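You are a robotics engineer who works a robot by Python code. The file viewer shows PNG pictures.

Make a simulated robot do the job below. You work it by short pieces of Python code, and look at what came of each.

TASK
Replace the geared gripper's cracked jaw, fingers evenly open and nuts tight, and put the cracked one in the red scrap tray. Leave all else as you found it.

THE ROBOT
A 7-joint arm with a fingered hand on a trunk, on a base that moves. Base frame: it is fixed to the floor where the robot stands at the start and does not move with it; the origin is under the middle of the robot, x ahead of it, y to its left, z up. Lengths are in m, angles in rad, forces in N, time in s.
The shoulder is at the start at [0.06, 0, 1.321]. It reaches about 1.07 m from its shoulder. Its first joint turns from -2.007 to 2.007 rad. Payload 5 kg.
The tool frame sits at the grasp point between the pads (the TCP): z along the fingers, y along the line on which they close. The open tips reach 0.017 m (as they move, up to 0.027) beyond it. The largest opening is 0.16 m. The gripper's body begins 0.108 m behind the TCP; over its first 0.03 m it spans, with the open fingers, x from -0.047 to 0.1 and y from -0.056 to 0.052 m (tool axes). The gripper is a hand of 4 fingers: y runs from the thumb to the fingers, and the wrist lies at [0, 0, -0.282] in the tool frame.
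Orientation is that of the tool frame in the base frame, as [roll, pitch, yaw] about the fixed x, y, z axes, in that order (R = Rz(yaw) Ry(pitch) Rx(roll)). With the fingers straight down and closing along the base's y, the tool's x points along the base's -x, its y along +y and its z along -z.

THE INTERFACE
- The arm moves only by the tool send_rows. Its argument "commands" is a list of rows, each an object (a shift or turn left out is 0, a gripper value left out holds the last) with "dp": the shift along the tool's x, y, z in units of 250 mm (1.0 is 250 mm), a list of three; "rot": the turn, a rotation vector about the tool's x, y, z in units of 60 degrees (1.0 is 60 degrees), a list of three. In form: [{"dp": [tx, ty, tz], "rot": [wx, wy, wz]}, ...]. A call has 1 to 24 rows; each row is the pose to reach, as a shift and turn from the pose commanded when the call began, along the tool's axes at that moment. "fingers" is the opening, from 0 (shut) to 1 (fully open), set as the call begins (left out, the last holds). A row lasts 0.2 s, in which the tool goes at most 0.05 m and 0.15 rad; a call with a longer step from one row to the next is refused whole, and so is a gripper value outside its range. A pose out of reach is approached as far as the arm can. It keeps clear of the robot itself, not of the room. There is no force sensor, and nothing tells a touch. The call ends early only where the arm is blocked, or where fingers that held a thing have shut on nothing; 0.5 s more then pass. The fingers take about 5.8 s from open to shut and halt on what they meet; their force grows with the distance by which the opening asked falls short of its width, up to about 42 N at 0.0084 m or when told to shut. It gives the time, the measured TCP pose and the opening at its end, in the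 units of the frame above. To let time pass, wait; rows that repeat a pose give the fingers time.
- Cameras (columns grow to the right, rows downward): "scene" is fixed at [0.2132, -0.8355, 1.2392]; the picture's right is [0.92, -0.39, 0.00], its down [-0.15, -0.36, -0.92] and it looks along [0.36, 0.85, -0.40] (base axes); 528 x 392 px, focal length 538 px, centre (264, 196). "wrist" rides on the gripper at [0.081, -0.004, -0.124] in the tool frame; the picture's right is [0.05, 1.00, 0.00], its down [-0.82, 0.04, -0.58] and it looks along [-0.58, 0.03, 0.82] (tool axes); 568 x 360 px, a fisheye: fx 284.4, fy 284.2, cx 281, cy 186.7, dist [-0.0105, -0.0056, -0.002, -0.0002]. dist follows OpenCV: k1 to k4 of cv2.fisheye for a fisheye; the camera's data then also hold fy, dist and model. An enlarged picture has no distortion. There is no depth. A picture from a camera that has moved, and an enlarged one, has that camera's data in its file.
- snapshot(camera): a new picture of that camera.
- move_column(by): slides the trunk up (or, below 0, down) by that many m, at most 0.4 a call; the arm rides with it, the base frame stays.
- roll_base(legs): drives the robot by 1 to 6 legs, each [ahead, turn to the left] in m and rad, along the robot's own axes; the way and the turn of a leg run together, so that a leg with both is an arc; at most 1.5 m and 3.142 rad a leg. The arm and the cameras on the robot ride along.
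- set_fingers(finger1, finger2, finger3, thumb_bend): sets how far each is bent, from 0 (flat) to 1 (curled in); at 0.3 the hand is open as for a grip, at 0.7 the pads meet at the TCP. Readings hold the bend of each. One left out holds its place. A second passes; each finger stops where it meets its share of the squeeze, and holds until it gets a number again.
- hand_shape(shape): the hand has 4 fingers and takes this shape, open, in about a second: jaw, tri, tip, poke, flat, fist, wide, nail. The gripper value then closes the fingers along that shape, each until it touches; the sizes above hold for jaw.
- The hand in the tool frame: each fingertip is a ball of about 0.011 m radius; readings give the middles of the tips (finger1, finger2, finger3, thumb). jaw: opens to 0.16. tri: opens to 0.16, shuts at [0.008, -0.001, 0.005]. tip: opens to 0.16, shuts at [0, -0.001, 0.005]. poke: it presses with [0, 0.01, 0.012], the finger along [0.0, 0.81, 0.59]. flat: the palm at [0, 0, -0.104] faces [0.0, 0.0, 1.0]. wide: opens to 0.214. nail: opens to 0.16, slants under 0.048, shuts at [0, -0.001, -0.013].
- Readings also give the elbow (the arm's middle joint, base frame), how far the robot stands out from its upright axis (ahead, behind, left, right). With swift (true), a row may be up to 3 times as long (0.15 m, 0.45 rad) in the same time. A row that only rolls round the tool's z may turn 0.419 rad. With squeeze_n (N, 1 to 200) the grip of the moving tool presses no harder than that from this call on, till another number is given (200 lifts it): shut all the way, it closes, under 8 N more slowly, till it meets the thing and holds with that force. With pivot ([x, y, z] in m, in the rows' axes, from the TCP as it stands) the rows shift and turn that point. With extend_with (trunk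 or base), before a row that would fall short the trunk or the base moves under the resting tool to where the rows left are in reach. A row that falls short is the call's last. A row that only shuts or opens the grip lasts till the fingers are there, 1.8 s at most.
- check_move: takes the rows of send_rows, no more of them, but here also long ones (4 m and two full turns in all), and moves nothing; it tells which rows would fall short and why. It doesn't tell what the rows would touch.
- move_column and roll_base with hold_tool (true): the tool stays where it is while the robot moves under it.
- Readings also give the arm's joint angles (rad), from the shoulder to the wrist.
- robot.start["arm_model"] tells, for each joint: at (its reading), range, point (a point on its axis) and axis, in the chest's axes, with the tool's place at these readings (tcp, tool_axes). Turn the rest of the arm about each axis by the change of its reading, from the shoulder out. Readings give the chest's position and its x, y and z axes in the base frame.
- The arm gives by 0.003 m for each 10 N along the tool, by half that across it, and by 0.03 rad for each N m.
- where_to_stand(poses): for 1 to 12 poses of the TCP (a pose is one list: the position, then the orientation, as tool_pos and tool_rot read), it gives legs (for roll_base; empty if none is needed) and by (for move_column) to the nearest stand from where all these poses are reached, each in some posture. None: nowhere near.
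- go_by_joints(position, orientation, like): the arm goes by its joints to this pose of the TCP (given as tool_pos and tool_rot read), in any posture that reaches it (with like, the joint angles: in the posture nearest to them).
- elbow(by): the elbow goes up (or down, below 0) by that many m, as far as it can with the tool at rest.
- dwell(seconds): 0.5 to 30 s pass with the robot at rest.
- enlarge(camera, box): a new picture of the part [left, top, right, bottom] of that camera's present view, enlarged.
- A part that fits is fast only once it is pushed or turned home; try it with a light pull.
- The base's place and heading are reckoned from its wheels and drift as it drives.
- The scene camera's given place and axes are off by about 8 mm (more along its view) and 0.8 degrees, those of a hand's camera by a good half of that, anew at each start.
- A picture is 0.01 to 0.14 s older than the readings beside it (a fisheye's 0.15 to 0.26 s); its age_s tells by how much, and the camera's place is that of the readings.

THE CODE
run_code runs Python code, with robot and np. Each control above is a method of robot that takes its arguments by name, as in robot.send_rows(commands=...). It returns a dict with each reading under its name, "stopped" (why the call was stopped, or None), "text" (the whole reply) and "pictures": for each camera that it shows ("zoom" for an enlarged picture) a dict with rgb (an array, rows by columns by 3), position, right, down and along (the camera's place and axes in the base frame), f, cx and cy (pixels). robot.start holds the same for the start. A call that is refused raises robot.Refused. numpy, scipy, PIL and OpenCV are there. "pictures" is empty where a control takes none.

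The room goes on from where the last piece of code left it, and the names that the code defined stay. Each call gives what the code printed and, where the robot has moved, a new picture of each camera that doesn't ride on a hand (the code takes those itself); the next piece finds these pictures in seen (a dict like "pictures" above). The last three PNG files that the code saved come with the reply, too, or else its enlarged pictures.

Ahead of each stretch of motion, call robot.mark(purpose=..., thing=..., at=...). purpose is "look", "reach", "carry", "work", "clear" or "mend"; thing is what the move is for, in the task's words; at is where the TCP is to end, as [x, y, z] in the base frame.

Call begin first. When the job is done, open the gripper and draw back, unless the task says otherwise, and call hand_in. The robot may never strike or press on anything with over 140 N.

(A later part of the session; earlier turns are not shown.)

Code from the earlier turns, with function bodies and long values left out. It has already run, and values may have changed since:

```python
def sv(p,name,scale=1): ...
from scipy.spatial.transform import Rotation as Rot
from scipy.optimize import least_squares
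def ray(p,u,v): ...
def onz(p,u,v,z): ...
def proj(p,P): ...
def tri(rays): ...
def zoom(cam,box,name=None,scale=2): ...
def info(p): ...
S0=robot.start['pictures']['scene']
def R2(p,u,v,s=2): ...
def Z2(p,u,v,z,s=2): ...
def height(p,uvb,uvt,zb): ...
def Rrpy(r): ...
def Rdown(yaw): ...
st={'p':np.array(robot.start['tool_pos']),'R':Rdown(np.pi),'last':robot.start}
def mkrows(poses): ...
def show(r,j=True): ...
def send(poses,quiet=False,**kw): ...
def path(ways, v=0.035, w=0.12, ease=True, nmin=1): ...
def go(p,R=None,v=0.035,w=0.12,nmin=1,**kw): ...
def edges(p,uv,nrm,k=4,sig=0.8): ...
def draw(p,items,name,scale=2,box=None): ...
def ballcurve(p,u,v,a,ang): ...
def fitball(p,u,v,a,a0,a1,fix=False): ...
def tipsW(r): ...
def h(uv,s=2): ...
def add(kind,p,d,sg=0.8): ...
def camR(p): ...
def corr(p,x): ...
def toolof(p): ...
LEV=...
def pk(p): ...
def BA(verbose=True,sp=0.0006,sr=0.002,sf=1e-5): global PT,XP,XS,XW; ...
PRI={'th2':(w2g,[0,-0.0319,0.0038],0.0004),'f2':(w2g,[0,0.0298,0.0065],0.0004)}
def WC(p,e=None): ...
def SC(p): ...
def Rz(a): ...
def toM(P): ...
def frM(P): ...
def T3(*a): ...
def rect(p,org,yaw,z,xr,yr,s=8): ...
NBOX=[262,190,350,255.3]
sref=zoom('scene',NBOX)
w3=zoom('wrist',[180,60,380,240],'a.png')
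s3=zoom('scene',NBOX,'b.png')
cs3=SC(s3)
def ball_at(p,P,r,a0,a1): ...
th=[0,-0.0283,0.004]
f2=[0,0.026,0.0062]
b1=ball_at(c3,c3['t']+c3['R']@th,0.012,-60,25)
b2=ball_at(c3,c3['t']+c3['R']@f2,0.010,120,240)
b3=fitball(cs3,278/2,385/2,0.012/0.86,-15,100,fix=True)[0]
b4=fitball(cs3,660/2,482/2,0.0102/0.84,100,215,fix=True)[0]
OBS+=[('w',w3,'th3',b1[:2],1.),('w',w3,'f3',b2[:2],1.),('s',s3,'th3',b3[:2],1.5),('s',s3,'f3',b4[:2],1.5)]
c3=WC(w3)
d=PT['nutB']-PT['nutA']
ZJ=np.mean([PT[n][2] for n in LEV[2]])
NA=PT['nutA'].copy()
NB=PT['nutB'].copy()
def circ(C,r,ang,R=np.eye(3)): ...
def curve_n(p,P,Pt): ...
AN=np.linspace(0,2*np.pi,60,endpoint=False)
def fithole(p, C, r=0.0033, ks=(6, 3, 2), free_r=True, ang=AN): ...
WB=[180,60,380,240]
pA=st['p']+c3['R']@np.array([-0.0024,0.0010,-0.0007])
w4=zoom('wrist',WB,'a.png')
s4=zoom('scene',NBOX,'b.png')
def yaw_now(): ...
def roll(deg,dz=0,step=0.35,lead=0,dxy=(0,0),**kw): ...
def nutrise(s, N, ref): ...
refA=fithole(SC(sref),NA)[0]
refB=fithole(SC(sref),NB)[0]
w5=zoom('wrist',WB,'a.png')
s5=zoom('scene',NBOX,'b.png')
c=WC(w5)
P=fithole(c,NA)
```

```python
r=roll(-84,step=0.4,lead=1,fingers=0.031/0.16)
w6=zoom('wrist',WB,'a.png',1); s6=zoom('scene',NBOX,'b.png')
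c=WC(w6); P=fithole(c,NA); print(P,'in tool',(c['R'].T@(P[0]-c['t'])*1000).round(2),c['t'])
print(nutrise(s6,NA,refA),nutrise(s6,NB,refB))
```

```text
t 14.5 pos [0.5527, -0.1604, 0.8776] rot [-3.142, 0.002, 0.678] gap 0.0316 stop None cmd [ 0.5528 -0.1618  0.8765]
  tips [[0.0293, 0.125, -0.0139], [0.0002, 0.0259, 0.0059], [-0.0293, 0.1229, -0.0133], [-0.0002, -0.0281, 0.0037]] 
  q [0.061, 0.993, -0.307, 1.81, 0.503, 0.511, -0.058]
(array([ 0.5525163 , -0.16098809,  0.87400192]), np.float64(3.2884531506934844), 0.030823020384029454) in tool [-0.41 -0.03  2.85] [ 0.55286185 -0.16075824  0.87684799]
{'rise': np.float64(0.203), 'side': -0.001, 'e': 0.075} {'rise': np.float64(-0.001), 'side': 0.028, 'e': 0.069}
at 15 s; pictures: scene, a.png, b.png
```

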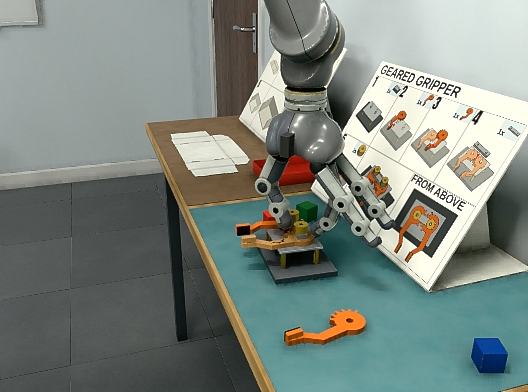

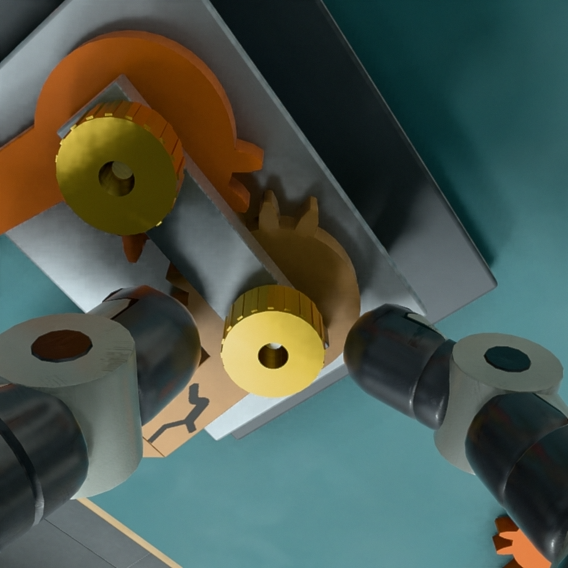

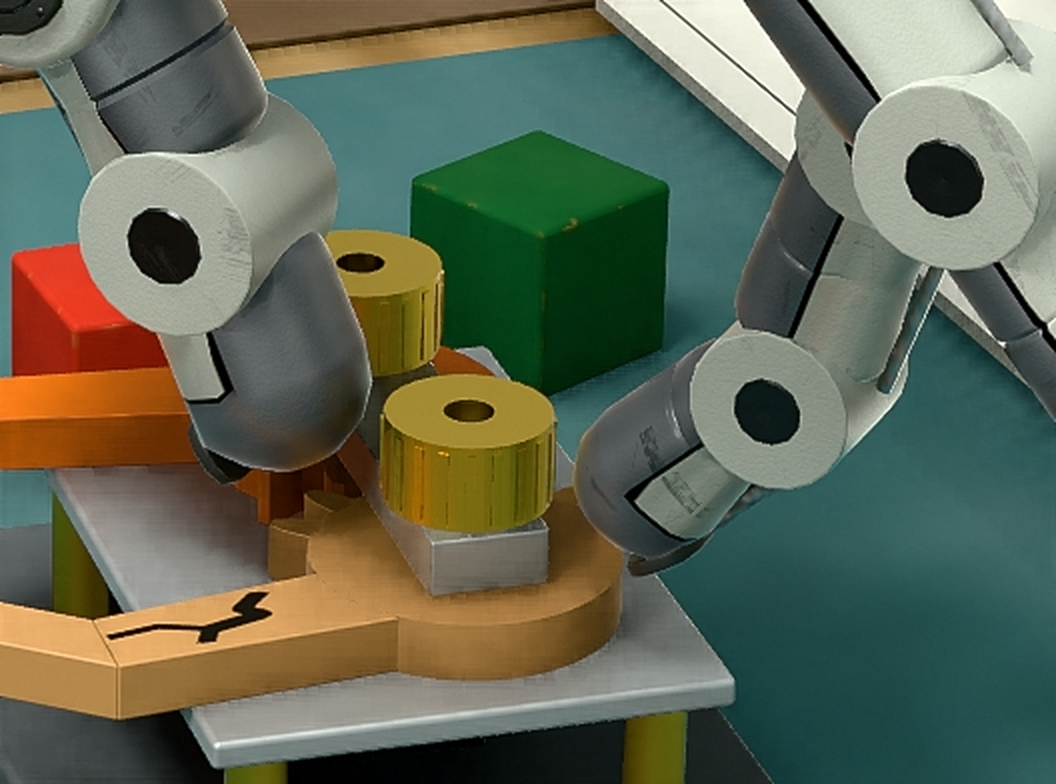

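```python
def holeuv(p,P,r=0.0033,ks=(8,4,2)):
    c=WC(p,np.zeros(6)); Q,rr,e=fithole(c,P,r,ks=ks); return proj(c,Q)[0],rr,e
def loc(p,pts,s=None,balls=None,quiet=False):
    # pts: [(P,uv)]; balls: [(tool-frame point, uv in scene picture s)]
    rd=st['last']
    def res(e):
        c=WC(p,e); out=[(proj(c,P)[0]-uv)/0.3 for P,uv in pts]
        out+=[e[:3]/0.001,e[3:]/0.0025,(c['t']-rd['tool_pos'])/0.0012]
        if balls: out+=[(proj(SC(s),c['t']+c['R']@b)[0]-uv)/1.2 for b,uv in balls]
        return np.concatenate(out)
    z=least_squares(res,np.zeros(6),x_scale=0.001); XP[pk(p)]=z.x; c=WC(p)
    if not quiet: print('true tool',c['t'].round(4),'minus cmd',((c['t']-st['p'])*1000).round(2),'rot err',Rot.from_matrix(c['R']@st['R'].T).as_rotvec().round(4),'cost',round(z.cost,1))
    return c
def inT(c,P): return (c['R'].T@(np.array(P)-c['t'])*1000).round(2)
A6=NA+[0,0,0.0002]
ua=holeuv(w6,A6); ub=holeuv(w6,NB); print(ua,ub)
c=loc(w6,[(A6,ua[0]),(NB,ub[0])]); print(inT(c,A6))
cs=SC(s6); th=np.array([0,-0.0282,0.004]); f2=np.array([0,0.0256,0.006])
b3=ball_at(cs,c['t']+c['R']@th,0.012,-15,100); b4=ball_at(cs,c['t']+c['R']@f2,0.0102,100,215)
c=loc(w6,[(A6,ua[0]),(NB,ub[0])],s6,[(th,b3[:2]),(f2,b4[:2])]); print(inT(c,A6))
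# nail tips: intersect with the plane x_tool = -0.004
for uv in [(228,484),(636,576),(650,576)]:
    o,d=R2(cs,*uv); o=c['R'].T@(o-c['t']); d=c['R'].T@d
    print([((o+d*(x-o[0])/d[0])*1000).round(1) for x in (-0.003,-0.006)])
print(st['last']['text'])
```

```text
(array([272.6782192 , 355.68515192]), np.float64(3.278571422701412), 0.03657004350150676) (array([116.19331111, 178.51859467]), np.float64(3.3260216992379634), 0.12445760315940466)
true tool [ 0.5532 -0.1604  0.8771] minus cmd [0.34 1.37 0.54] rot err [0.013  0.0008 0.0192] cost 116.2
[-0.07  0.28  2.86]
true tool [ 0.5531 -0.1604  0.8769] minus cmd [0.3  1.33 0.38] rot err [0.0124 0.0001 0.0199] cost 124.0
[-0.02  0.27  2.71]
[array([ -3. , -32.8,  19.8]), array([ -6. , -31.4,  18.1])]
[array([-3. , 25.1, 19.5]), array([-6. , 26.2, 17.8])]
[array([-3., 27., 19.]), array([-6. , 28.1, 17.4])]
time: 14.5
tool_pos: [0.5527, -0.1604, 0.8776]
tool_rot: [-3.142, 0.002, 0.678]
finger_gap: 0.0316
shape: tip
bend: [0.01, 0.62, 0.02, 0.62]
fingertips: [[0.0293, 0.125, -0.0139], [0.0002, 0.0259, 0.0059], [-0.0293, 0.1229, -0.0133], [-0.0002, -0.0281, 0.0037]]
joint angles: [0.061, 0.993, -0.307, 1.81, 0.503, 0.511, -0.058]
elbow: [0.403, -0.0332, 1.501]
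joints allow a turn about the tool's z of: [3.665, -4.189]
trunk travel left (down, up): [-0.93, 0.06]
robot x, y, heading: [0.0054, -0.0001, -0.001]
stands out: [0.673, 0.302, 0.345, 0.345]
chest position: [0.0006, 0.0005, 1.3212]
chest axes: [[1.0, 0.0, -0.0002], [0.0, 1.0, 0.0], [0.0002, 0.0, 1.0]]
at 15 s; pictures: none, as the robot has not moved
```

```python
w7=zoom('wrist',WB); print(holeuv(w7,A6),holeuv(w7,NB),toolof(w7)[0],Rot.from_matrix(toolof(w7)[1]).as_euler('xyz'))
r=robot.dwell(seconds=0.5); st['last']=r; show(r)
w7=zoom('wrist',WB); ua=holeuv(w7,A6); ub=holeuv(w7,NB); print(ua,ub,toolof(w7)[0],Rot.from_matrix(toolof(w7)[1]).as_euler('xyz'))
c=loc(w7,[(A6,ua[0]),(NB,ub[0])]); print(inT(c,A6))
```

```text
(array([272.68687453, 355.68050181]), np.float64(3.279799942482328), 0.03896571443630935) (array([116.2297211 , 178.53342612]), np.float64(3.322361585300002), 0.0456554358296057) [ 0.55286185 -0.16075824  0.87684799] [-3.13877805  0.000724    0.67900229]
t 15.0 pos [0.5527, -0.1602, 0.8775] rot [-3.14, 0.004, 0.685] gap 0.0316 stop None cmd [ 0.5528 -0.1618  0.8765]
  tips [[0.0293, 0.125, -0.0139], [0.0002, 0.0259, 0.0059], [-0.0293, 0.1229, -0.0133], [-0.0002, -0.0281, 0.0037]] 
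  q [0.061, 0.993, -0.305, 1.808, 0.501, 0.51, -0.061]
(array([271.59149103, 356.93310513]), np.float64(3.2903369756578695), 0.03624685200936902) (array([105.64791149, 187.69490692]), np.float64(3.337573508975458), 0.0261356158389829) [ 0.55307308 -0.16118334  0.87726455] [-3.14085559  0.00205245  0.68590563]
true tool [ 0.5538 -0.1606  0.8764] minus cmd [ 0.93  1.15 -0.16] rot err [-0.0021  0.0022 -0.0061] cost 3.3
[-0.36 -0.3   2.17]
at 15 s; pictures: scene, 053_zoom.png, 055_zoom.png
```

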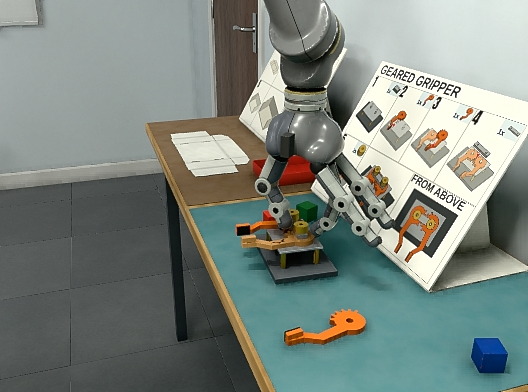

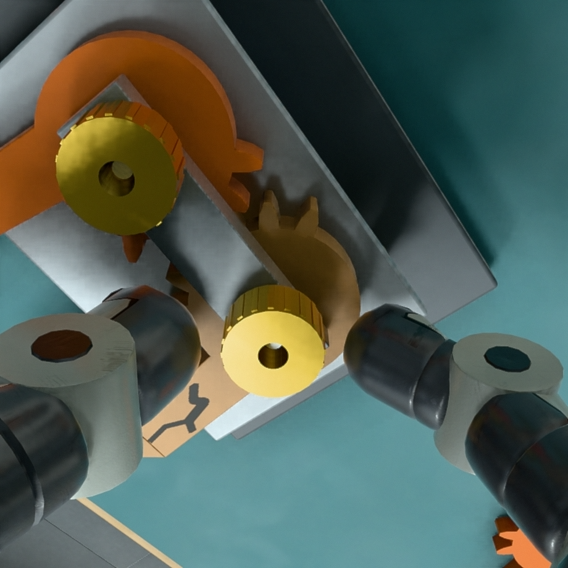

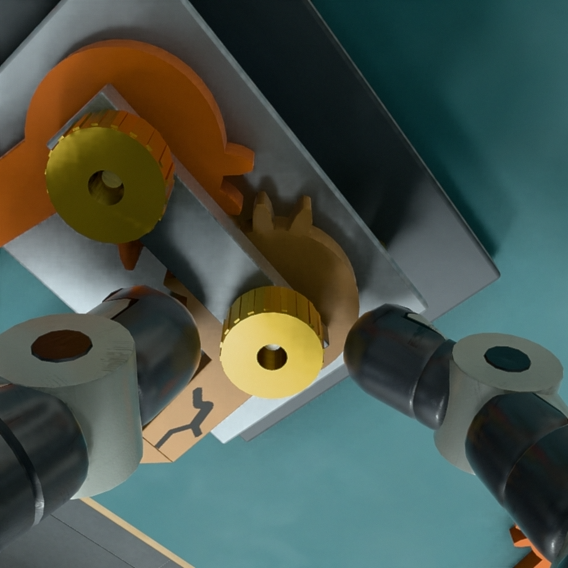

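```python
s7=zoom('scene',NBOX); cs=SC(s7); c=WC(w7)
b1=ball_at(c,c['t']+c['R']@th,0.012,-60,25); b2=ball_at(c,c['t']+c['R']@f2,0.010,120,240)
b3=ball_at(cs,c['t']+c['R']@th,0.012,-15,100); b4=ball_at(cs,c['t']+c['R']@f2,0.0102,100,215)
print(b1,b2,b3,b4)
# use edge-fitted hole centres in the scene picture
OBS=[o for o in OBS if not(o[0]=='s' and o[2] in('nutA','nutB'))]
OBS+=[('s',sref,'nutA',proj(SC(sref),refA)[0],0.4),('s',sref,'nutB',proj(SC(sref),refB)[0],0.4)]
shift=proj(c,NA)[0]-proj(c,A6)[0]
OBS+=[('w',w7,'nutA',ua[0]+shift,0.4),('w',w7,'nutB',ub[0],0.4),('w',w7,'th7',b1[:2],1.),('w',w7,'f7',b2[:2],1.),('s',s7,'th7',b3[:2],1.2),('s',s7,'f7',b4[:2],1.2)]
PRI.update({'th7':(w7,th,0.0004),'f7':(w7,f2,0.0004)})
OBS=[(o[0],o[1],o[2],o[3],5.0) if (o[0]=='s' and o[2] in('th2','f2','th3','f3')) else o for o in OBS]
BA(False,sp=0.001,sr=0.004)
c=WC(w7); print(c['t'],inT(c,PT['nutA']),inT(c,PT['th7']),inT(c,PT['f7']))
cs=SC(S0)
for k,uv in {'card_l':(311,190),'card_r':(429,291),'tray_fl':(266,187),'tray_fr':(315,184)}.items(): print(k,onz(cs,*uv,0.8015).round(3))
```

```text
[143.99186212 343.65442223  75.8203026 ] [388.789904   351.80420571  62.45444252] [139.10901378 189.87464385  14.07280755] [326.67545564 236.18025043  12.22665287]
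XW [ 0.0022  0.0016 -0.0035 -0.0003  0.0044 -0.0008] [0.0005 0.0005 0.0005 0.0027 0.003  0.0029] 
XS [-0.0057 -0.0026 -0.0038  0.0053 -0.0011  0.0027] [0.0026 0.0025 0.0023 0.0028 0.0033 0.0032] f [-0. -0.] rms 0.39 cost 21.9
  pose [0.1946, -0.4236, 1.1217] [ 0.0005  0.0001 -0.0001 -0.0004  0.0021  0.0017]
  pose [0.4187, -0.178, 1.0891] [ 0.0003  0.0008  0.     -0.0018  0.0019  0.0024]
  pose [0.5718, -0.0754, 1.0401] [-0.0019 -0.0021  0.0005  0.0006 -0.0034 -0.0046]
  pose [0.6138, -0.1063, 1.0014] [ 0.0006  0.0004 -0.0007 -0.0014 -0.0006  0.0016]
  pose [0.6152, -0.1044, 0.9997] [ 0.0002  0.0003  0.0001 -0.      0.     -0.0023]
c_elb_i [ 0.5007 -0.1592  0.8536] [0.0006 0.0006 0.0006] [('w', [0.1, -0.1]), ('w', [0.1, 0.4]), ('s', [-0.1, 0.0]), ('w', [-0.2, -0.2])]
hole [ 0.5429 -0.3301  0.8092] [0.0007 0.0007 0.0008] [('w', [-0.0, 0.2]), ('s', [0.0, 0.4]), ('w', [0.4, 0.0]), ('w', [-0.4, 0.0])]
nutA [ 0.5531 -0.1609  0.874 ] [0.0006 0.0006 0.0006] [('w', [0.1, 0.0]), ('w', [-0.4, -0.3]), ('w', [0.4, -0.1]), ('s', [0.3, -0.1]), ('w', [-0.2, 0.1])]
nutB [ 0.5602 -0.1135  0.874 ] [0.0007 0.0006 0.0006] [('w', [-0.3, 0.3]), ('w', [-0.4, -0.0]), ('w', [-0.6, 0.0]), ('s', [0.3, -0.1]), ('w', [0.1, -0.2])]
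AB 0.04800732342617171
[ 0.55367352 -0.16078887  0.87658553] [-0.55 -0.27  2.63] [  0.1  -27.97   4.36] [ 0.01 25.56  5.84]
card_l [0.716 0.114 0.802]
card_r [ 0.695 -0.305  0.802]
tray_fl [0.634 0.168 0.802]
tray_fr [0.74  0.141 0.802]
at 15 s; pictures: 057_zoom.png
```

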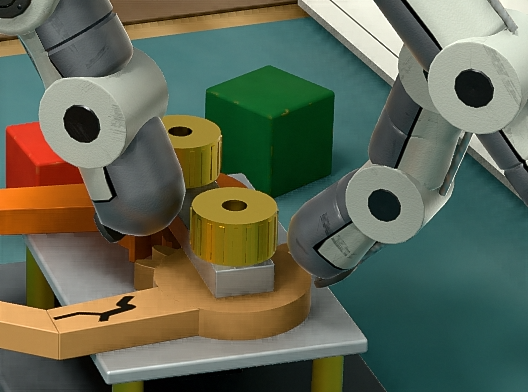

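```python
d=PT['nutB']-PT['nutA']; YM=np.arctan2(-d[0],d[1]); ZJ=np.mean([PT[n][2] for n in LEV[2]]); ZN=PT['nutA'][2]; MO=np.r_[PT['nutA'][:2],ZJ]
NA=PT['nutA'].copy(); NB=PT['nutB'].copy(); YC=np.pi/2+YM
refA=fithole(SC(sref),NA)[0]; refB=fithole(SC(sref),NB)[0]
OFF=np.array([-0.0007,-0.0010,0.0])
pA=NA+OFF+[0,0,0.0072]
go(pA,nmin=2,quiet=True)
r=go(pA,nmin=2,fingers=0,squeeze_n=10)
w=zoom('wrist',WB,'a.png',1); s=zoom('scene',NBOX,'b.png')
A6=NA+[0,0,0.0002]
c=loc(w,[(A6,holeuv(w,A6)[0]),(NB,holeuv(w,NB)[0])]); print(inT(c,A6)); print(r['bend'])
```

```text
t 17.6 pos [0.5532, -0.1599, 0.8825] rot [-3.14, 0.004, 0.687] gap 0.018 stop None cmd [ 0.5524 -0.1619  0.8812]
  tips [[0.03, 0.1062, -0.0016], [-0.0001, 0.0188, 0.0066], [-0.0296, 0.1051, 0.0004], [-0.0001, -0.0186, 0.0037]] 
  q [0.058, 0.983, -0.309, 1.817, 0.496, 0.515, -0.061]
true tool [ 0.553  -0.1604  0.881 ] minus cmd [ 0.64  1.49 -0.12] rot err [-0.0012  0.0018 -0.0019] cost 1.6
[-0.25  0.42  6.88]
[0.18, 0.66, 0.18, 0.66]
at 18 s; pictures: scene, a.png, b.png
```

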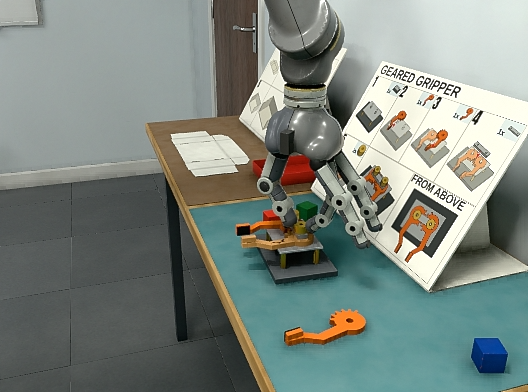

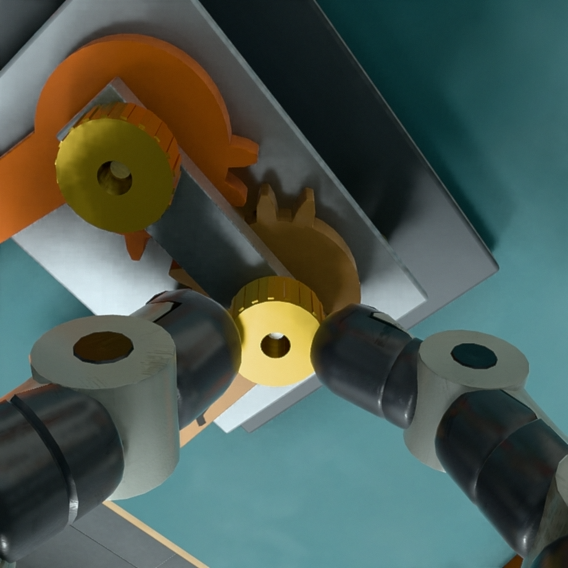

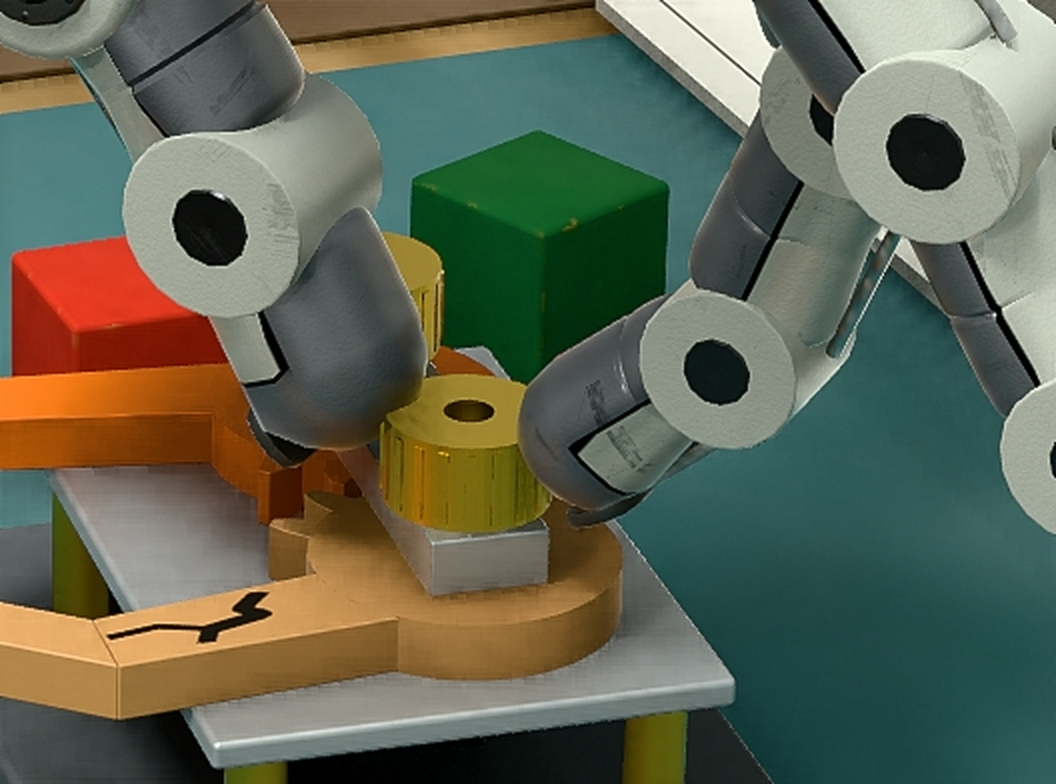

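```python
def roll(deg,dz=0,step=0.35,lead=0,tail=0,dxy=(0,0),**kw):
    a=np.radians(deg); n=max(2,int(np.ceil(abs(a)/step+1))); sp=np.ones(n); sp[0]=sp[-1]=0.5; s=np.cumsum(sp)/sp.sum()
    poses=[(st['p'],st['R'])]*lead+[(st['p']+f*np.array([dxy[0],dxy[1],dz]),Rz(a*f)@st['R']) for f in s]
    return send(poses+[poses[-1]]*tail,**kw)
try: r=roll(180,dz=0.0005,step=0.28,tail=1)
except robot.Refused as e:
    print(e); r=roll(180,step=0.28,tail=1)
w=zoom('wrist',WB,'a.png',1); s=zoom('scene',NBOX,'b.png')
print(nutrise(s,NA,refA),r['bend']); print(r['text'])
```

```text
t 20.6 pos [0.5527, -0.1614, 0.883] rot [-3.135, -0.003, -2.45] gap 0.0178 stop None cmd [ 0.5524 -0.1619  0.8817]
  tips [[0.0304, 0.0959, 0.0045], [-0.0005, 0.0179, 0.0053], [-0.0299, 0.093, 0.0045], [-0.0002, -0.0203, 0.0044]] 
  q [0.543, 0.972, 0.279, 1.822, -0.717, 0.496, -2.224]
{'rise': np.float64(0.713), 'side': 0.008, 'e': 0.044} [0.26, 0.67, 0.27, 0.66]
time: 20.6
tool_pos: [0.5527, -0.1614, 0.883]
tool_rot: [-3.135, -0.003, -2.45]
finger_gap: 0.0178
shape: tip
bend: [0.26, 0.67, 0.27, 0.66]
fingertips: [[0.0304, 0.0959, 0.0045], [-0.0005, 0.0179, 0.0053], [-0.0299, 0.093, 0.0045], [-0.0002, -0.0203, 0.0044]]
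joint angles: [0.543, 0.972, 0.279, 1.822, -0.717, 0.496, -2.224]
elbow: [0.3601, -0.1686, 1.5087]
joints allow a turn about the tool's z of: [6.283, -1.047]
trunk travel left (down, up): [-0.93, 0.06]
robot x, y, heading: [0.0054, -0.0001, -0.001]
stands out: [0.613, 0.302, 0.345, 0.345]
chest position: [0.0005, 0.0004, 1.3208]
chest axes: [[1.0, 0.0, -0.0002], [0.0, 1.0, 0.0001], [0.0002, -0.0001, 1.0]]
at 21 s; pictures: scene, a.png, b.png
```

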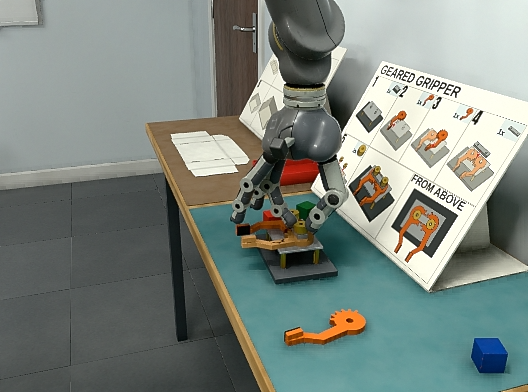

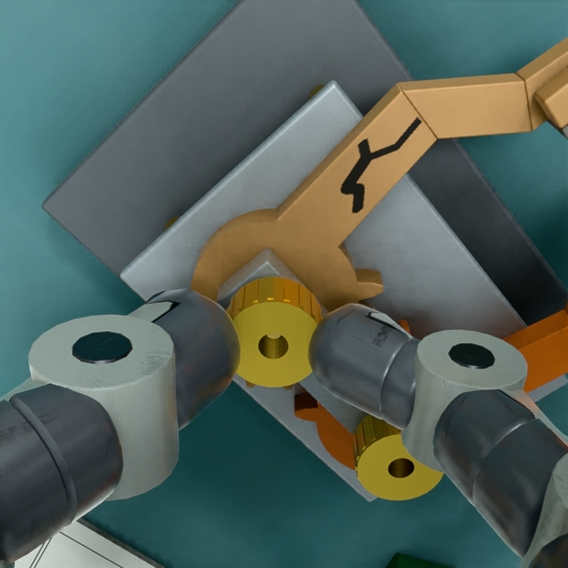

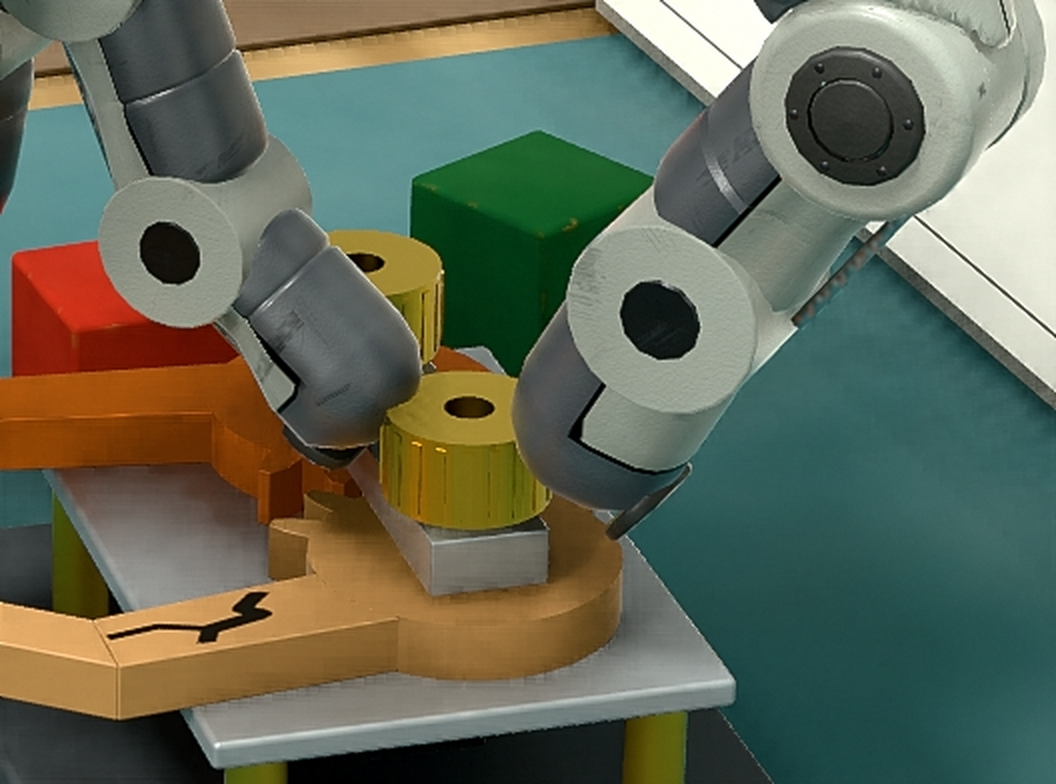

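```python
def ss(x): x=np.clip(x,0,1); return x*x*(3-2*x)
def rewind(deg,pend,lift=0.014,gap=0.030,up_first=True):
    a=np.radians(deg); p0=st['p'].copy(); R0=st['R'].copy()
    m=int(np.ceil(abs(a)/0.39-1.9)); sp=np.r_[0.1,0.3,0.7,np.ones(m),0.7,0.3,0.1]; s=np.cumsum(sp)/sp.sum(); n=len(s)
    poses=[(p0,R0)]*2
    for i,f in enumerate(s):
        hgt=min(ss((i+1)/3),ss((n-1-i)/3))
        poses.append((p0+f*(pend-p0)+[0,0,lift*hgt],Rz(a*f)@R0))
    return send(poses,quiet=True,fingers=gap/0.16)
def shut(F,n=1,quiet=True): return send([(st['p'],st['R'])]*n,quiet=quiet,fingers=0,squeeze_n=F)
r=rewind(-360,NA+OFF+[0,0,0.0073]); show(r)
r=shut(10); show(r,False)
w=zoom('wrist',WB,'c.png',1); print(holeuv(w,NA+[0,0,0.0007]))
if 0.016<r['finger_gap']<0.022:
    r=roll(360,dz=0.001,step=0.33,tail=1)
w=zoom('wrist',WB,'a.png',1); s=zoom('scene',NBOX,'b.png')
print(nutrise(s,NA,refA),r['bend'])
```

```text
Traceback (most recent call last):
  File "code27", line 12, in <module>
    r=rewind(-360,NA+OFF+[0,0,0.0073]); show(r)
  File "code27", line 10, in rewind
    return send(poses,quiet=True,fingers=gap/0.16)
  File "code8", line 14, in send
    r=robot.send_rows(commands=mkrows(poses),**kw)
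Refused: row 5 steps farther than a row can; nothing moved
at 21 s; pictures: scene
```

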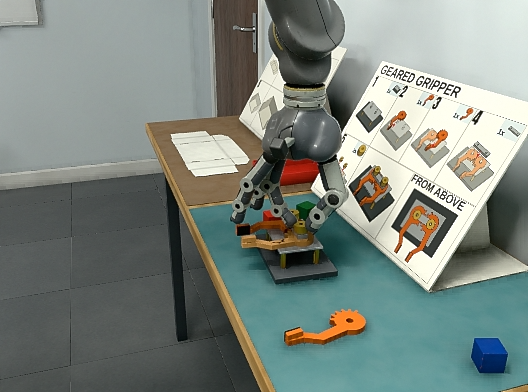

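```python
def mkrows(poses):
    rows=[]; prev=np.zeros(3)
    for p,R in poses:
        v=Rot.from_matrix(st['R'].T@R).as_rotvec(); a=np.linalg.norm(v)
        ax=v/a if a>1e-4 else (prev/np.linalg.norm(prev) if np.linalg.norm(prev)>1 else None)
        if ax is not None: v=min([v+ax*2*np.pi*k for k in(-2,-1,0,1,2)],key=lambda u:np.linalg.norm(u-prev))
        prev=v
        rows.append({'dp':(st['R'].T@(np.array(p)-st['p'])/0.25).tolist(),'rot':(v/(np.pi/3)).tolist()})
    return rows
def rewind(deg,pend,lift=0.014,gap=0.030):
    a=np.radians(deg); p0=st['p'].copy(); R0=st['R'].copy()
    rest=abs(a)-2*(0.05+0.14+0.28); m=int(np.ceil(rest/0.41)); sp=np.r_[0.05,0.14,0.28,np.ones(m)*rest/m,0.28,0.14,0.05]; s=np.cumsum(sp)/sp.sum(); n=len(s)
    poses=[(p0,R0)]*2; top=np.array(pend)+[0,0,lift]
    for i,f in enumerate(s):
        p=(p0+top)/2 if i==0 else top if i<n-2 else (top+pend)/2 if i==n-2 else pend
        poses.append((p,Rz(a*f)@R0))
    return send(poses,quiet=True,fingers=gap/0.16)
r=rewind(-360,NA+OFF+[0,0,0.0073]); show(r)
r=shut(10); show(r,False)
w=zoom('wrist',WB,'c.png',1); print(holeuv(w,NA+[0,0,0.0007]))
if 0.016<r['finger_gap']<0.022:
    r=roll(360,dz=0.001,step=0.33,tail=1)
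w=zoom('wrist',WB,'a.png',1); s=zoom('scene',NBOX,'b.png')
print(nutrise(s,NA,refA),r['bend'])
```

```text
t 26.0 pos [0.5529, -0.1608, 0.8798] rot [3.14, 0.0, -2.459] gap 0.0314 stop None cmd [ 0.5524 -0.1619  0.8813]
  tips [[0.0302, 0.1252, -0.0145], [0.0, 0.0248, 0.0064], [-0.0304, 0.1234, -0.013], [0.0001, -0.0281, 0.0043]] 
  q [-0.408, 1.286, -0.922, 1.82, 1.126, 1.037, 2.496]
t 27.5 pos [0.5531, -0.161, 0.88] rot [-3.141, 0.002, -2.453] gap 0.0176 stop None cmd [ 0.5524 -0.1619  0.8813]
(array([271.50455212, 347.90872723]), np.float64(3.3124458045836342), 0.04437008113283128)
t 32.2 pos [0.5537, -0.1596, 0.882] rot [-3.14, 0.0, -2.451] gap 0.0175 stop None cmd [ 0.5524 -0.1619  0.8823]
  tips [[0.0305, 0.0949, 0.0042], [0.0, 0.0185, 0.0064], [-0.0293, 0.098, 0.0038], [0.0002, -0.0198, 0.0043]] 
  q [0.538, 0.967, 0.269, 1.82, -0.688, 0.496, -2.251]
{'rise': np.float64(1.691), 'side': -0.011, 'e': 0.053} [0.27, 0.66, 0.24, 0.66]
at 32 s; pictures: scene, c.png, a.png, b.png
```

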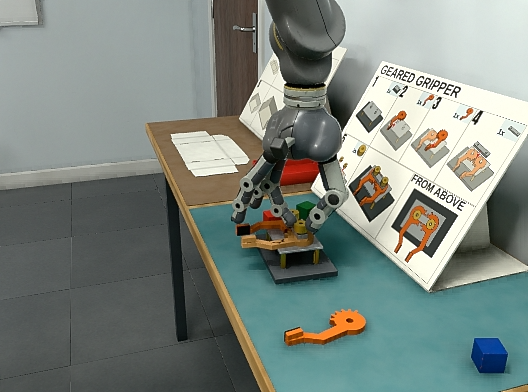

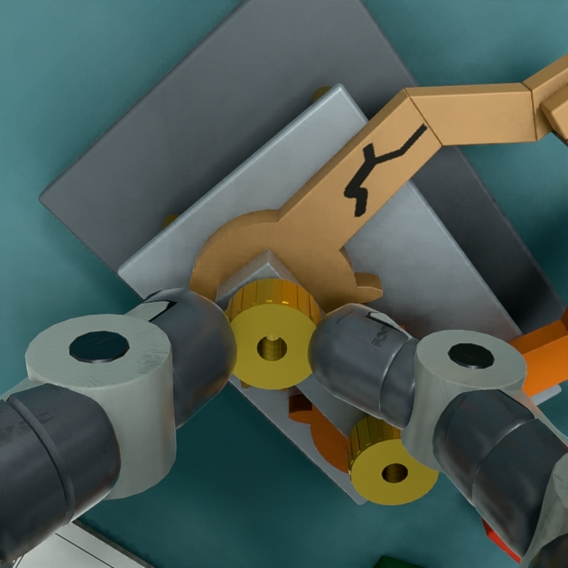

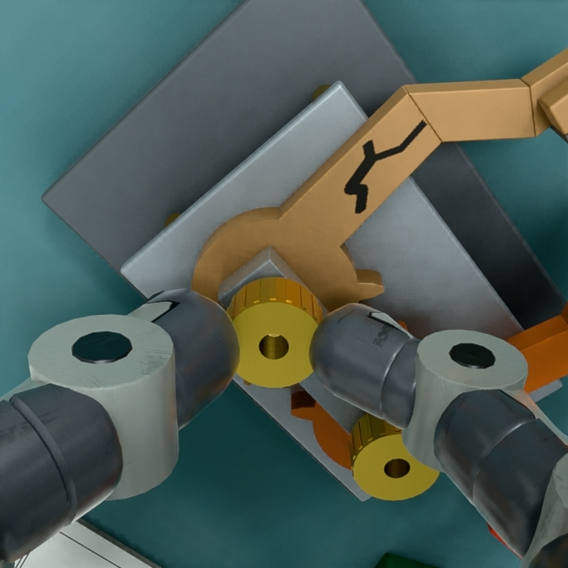

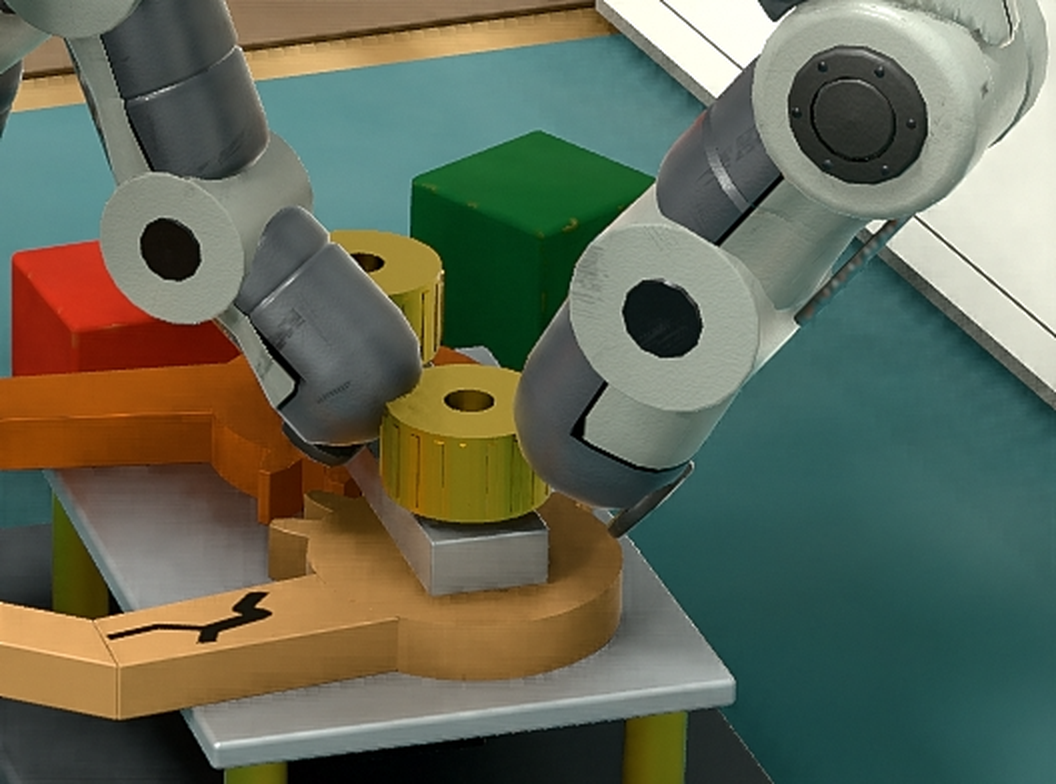

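```python
def unturn(N,ref,zg,dz=0.0018,F=10,deg=360):
    r=rewind(-deg,N+OFF+[0,0,zg])
    r=shut(F); show(r,False)
    assert 0.016<r['finger_gap']<0.023
    r=roll(deg,dz=dz,step=0.33,tail=1,quiet=True); show(r,False)
    w=zoom('wrist',WB,'a.png',1); s=zoom('scene',NBOX,'b.png')
    print(nutrise(s,N,ref)); return w,s
w,s=unturn(NA,refA,0.0080)
```

```text
t 39.6 pos [0.5519, -0.1605, 0.8831] rot [3.138, 0.0, -2.454] gap 0.018 stop None cmd [ 0.5524 -0.1619  0.882 ]
t 44.9 pos [0.5535, -0.1611, 0.8843] rot [3.141, -0.004, -2.453] gap 0.0175 stop None cmd [ 0.5524 -0.1619  0.8838]
{'rise': np.float64(2.715), 'side': -0.014, 'e': 0.037}
at 45 s; pictures: scene, a.png, b.png
```

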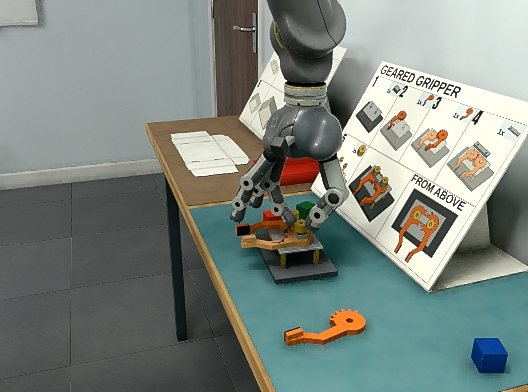

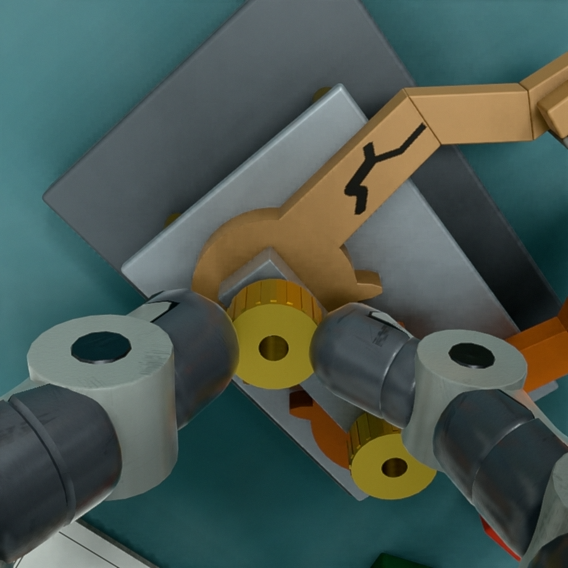

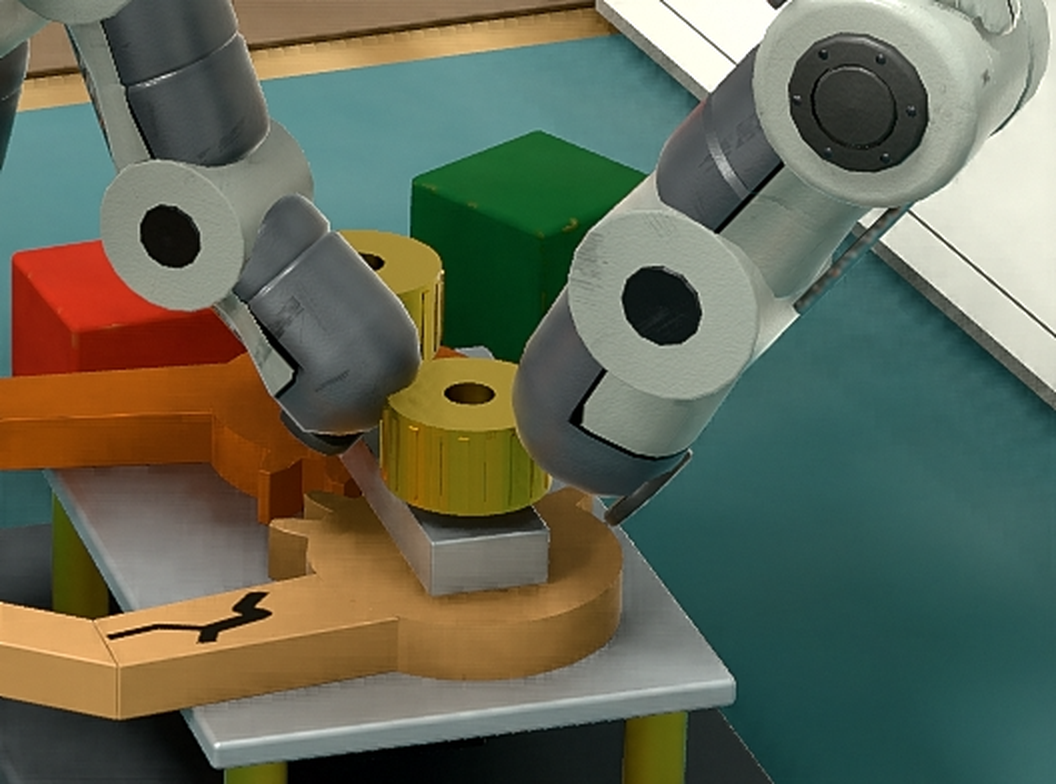

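```python
w,s=unturn(NA,refA,0.0078)
```

```text
t 52.8 pos [0.5522, -0.1607, 0.884] rot [3.141, 0.003, -2.453] gap 0.0177 stop None cmd [ 0.5524 -0.1619  0.8818]
t 57.4 pos [0.5528, -0.1603, 0.8834] rot [-3.139, -0.001, -2.45] gap 0.0165 stop None cmd [ 0.5524 -0.1619  0.8836]
{'rise': np.float64(3.699), 'side': -0.032, 'e': 0.034}
at 57 s; pictures: scene, a.png, b.png
```

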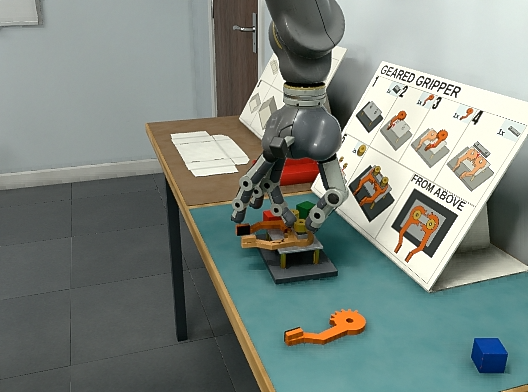

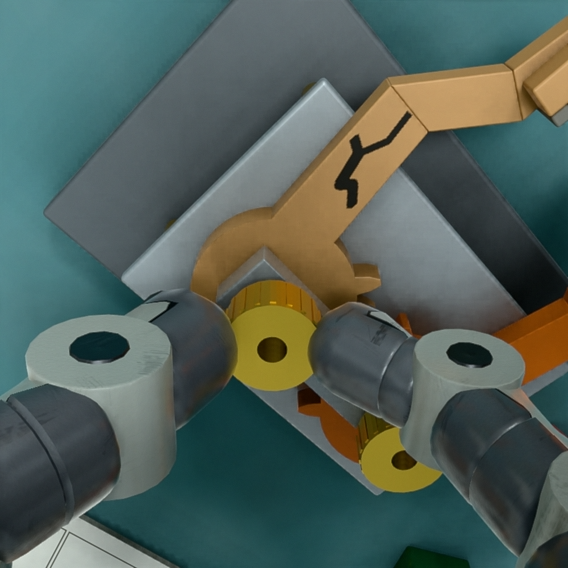

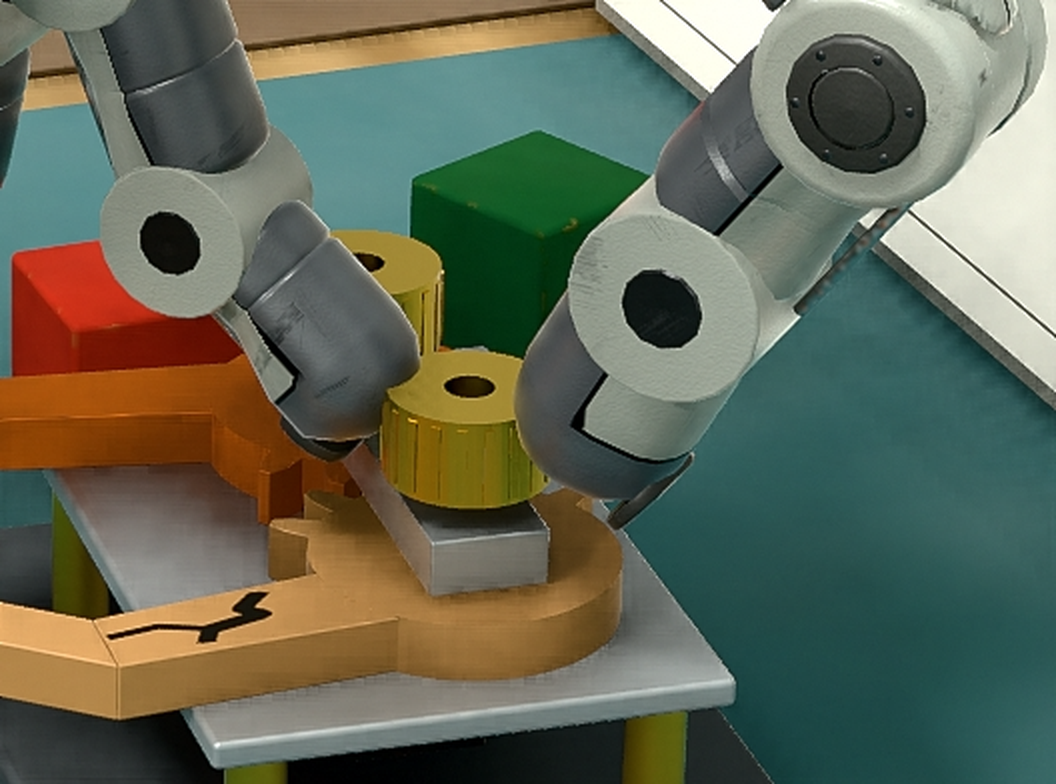

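```python
w,s=unturn(NA,refA,0.0075)
```

```text
t 64.6 pos [0.5521, -0.1599, 0.8804] rot [3.137, 0.002, -2.455] gap 0.0169 stop None cmd [ 0.5524 -0.1619  0.8815]
t 69.5 pos [0.5528, -0.1605, 0.8831] rot [3.138, -0.002, -2.448] gap 0.0175 stop None cmd [ 0.5524 -0.1619  0.8833]
{'rise': np.float64(6.612), 'side': 0.477, 'e': 0.162}
at 70 s; pictures: scene, a.png, b.png
```

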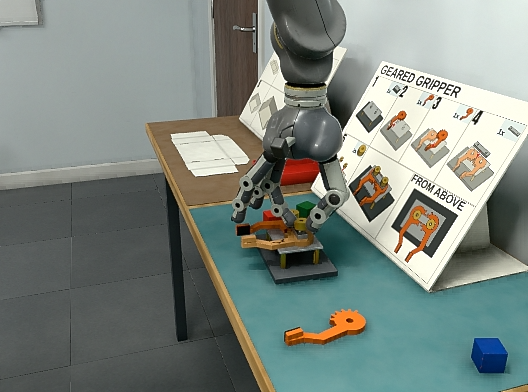

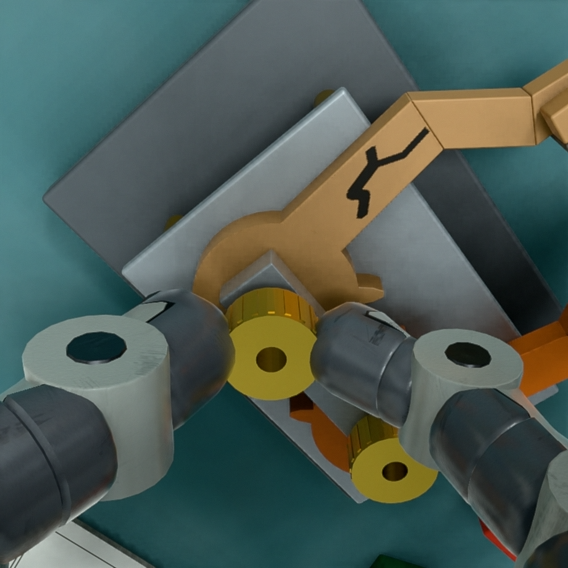

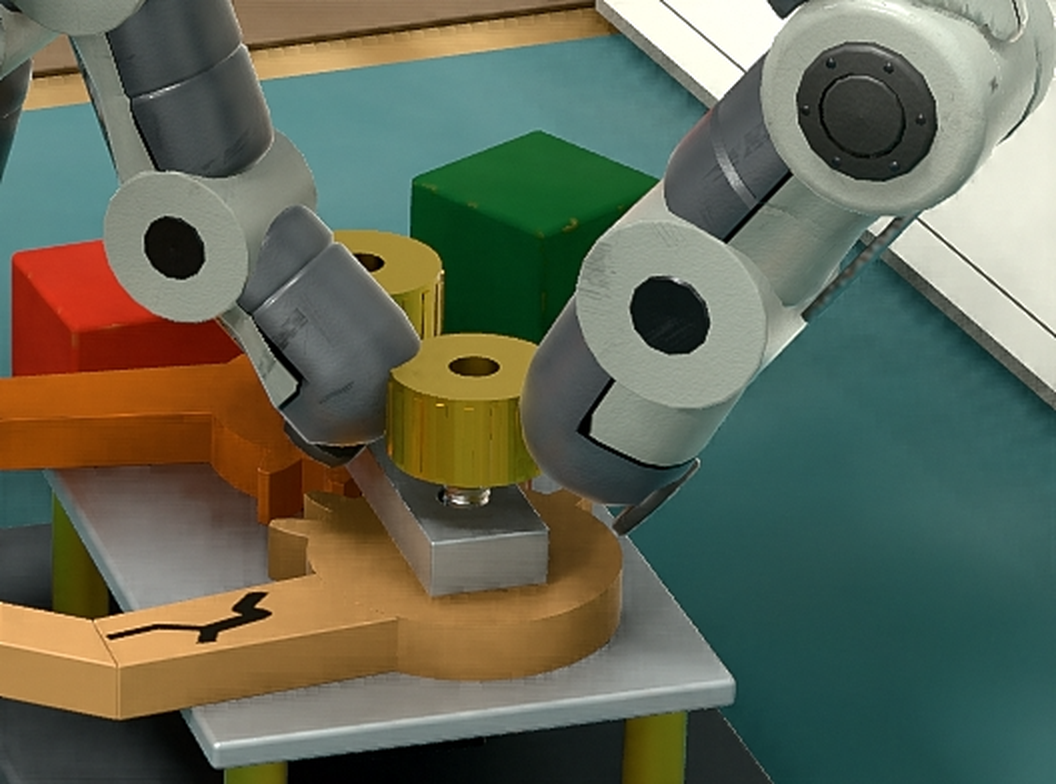

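```python
ZT=0.8012
def smooth(pts,yaws,n=None,v=0.03,w=0.145,tail=0):
    # Bezier through control points from the present pose; yaws=(turn, from, to): fraction of the way over which it turns
    P=np.array([st['p']]+[np.array(p,float) for p in pts]); from math import comb
    k=len(P)-1; B=lambda t: sum(comb(k,i)*t**i*(1-t)**(k-i)*P[i] for i in range(k+1))
    a,f0,f1=yaws
    def tz(x,e=0.15):
        x=np.clip(x,0,1); m=1/(1-e)
        return m*x*x/(2*e) if x<e else 1-m*(1-x)**2/(2*e) if x>1-e else m*(x-e/2)
    for n in range(n or 3,200):
        T=np.arange(0,n+1)/n; ps=np.array([B(tz(t)) for t in T]); an=np.array([a*tz((t-f0)/(f1-f0),0.08) for t in T])
        if np.linalg.norm(np.diff(ps,axis=0),axis=1).max()<=v and np.abs(np.diff(an)).max()<=w: break
    out=[(p,Rz(x)@st['R']) for p,x in zip(ps[1:],an[1:])]
    return out+[out[-1]]*tail
def run(poses,quiet=False,**kw):
    k=int(np.ceil(len(poses)/24)); m=int(np.ceil(len(poses)/k))
    for i in range(k):
        r=send(poses[i*m:(i+1)*m],quiet=True,**(kw if i==0 else {}))
        if r['stopped']: break
    if not quiet: show(r)
    return r
TA=np.array([0.500,-0.247,ZT]); YA=np.pi/2-0.22
TB=np.array([0.500,-0.284,ZT]); YB=np.pi/2+0.15
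ycur=YC-np.radians(42)+np.pi
print(Rot.from_matrix(st['R']).as_euler('xyz'),ycur-2*np.pi)
ycur=Rot.from_matrix(st['R']).as_euler('xyz')[2]+2*np.pi
robot.mark(purpose='carry',thing='near nut',at=(TA+[0,0,0.018]).tolist())
p0=st['p']
poses=smooth([p0+[0,0,0.04],p0+[0,0,0.05],TA+[0,0,0.14],TA+[0,0,0.10],TA+[0,0,0.026]],(YA-ycur,0.04,0.96),tail=1); print(len(poses))
r=run(poses)
TBOX=[250,260,338,325.3]
w=zoom('wrist',WB,'a.png',1); s=zoom('scene',TBOX,'b.png')
```

```text
[-3.14159265  0.         -2.45307221] -2.4524613735471266
22
t 74.0 pos [0.5013, -0.2466, 0.8275] rot [3.14, -0.003, 1.353] gap 0.0175 stop None cmd [ 0.5    -0.247   0.8272]
  tips [[0.0298, 0.0935, 0.004], [0.0001, 0.0179, 0.0057], [-0.0299, 0.0953, 0.005], [0.0001, -0.0206, 0.0029]] 
  q [0.394, 1.066, -0.138, 1.801, 0.34, 0.347, -0.74]
at 74 s; pictures: scene, a.png, b.png
```

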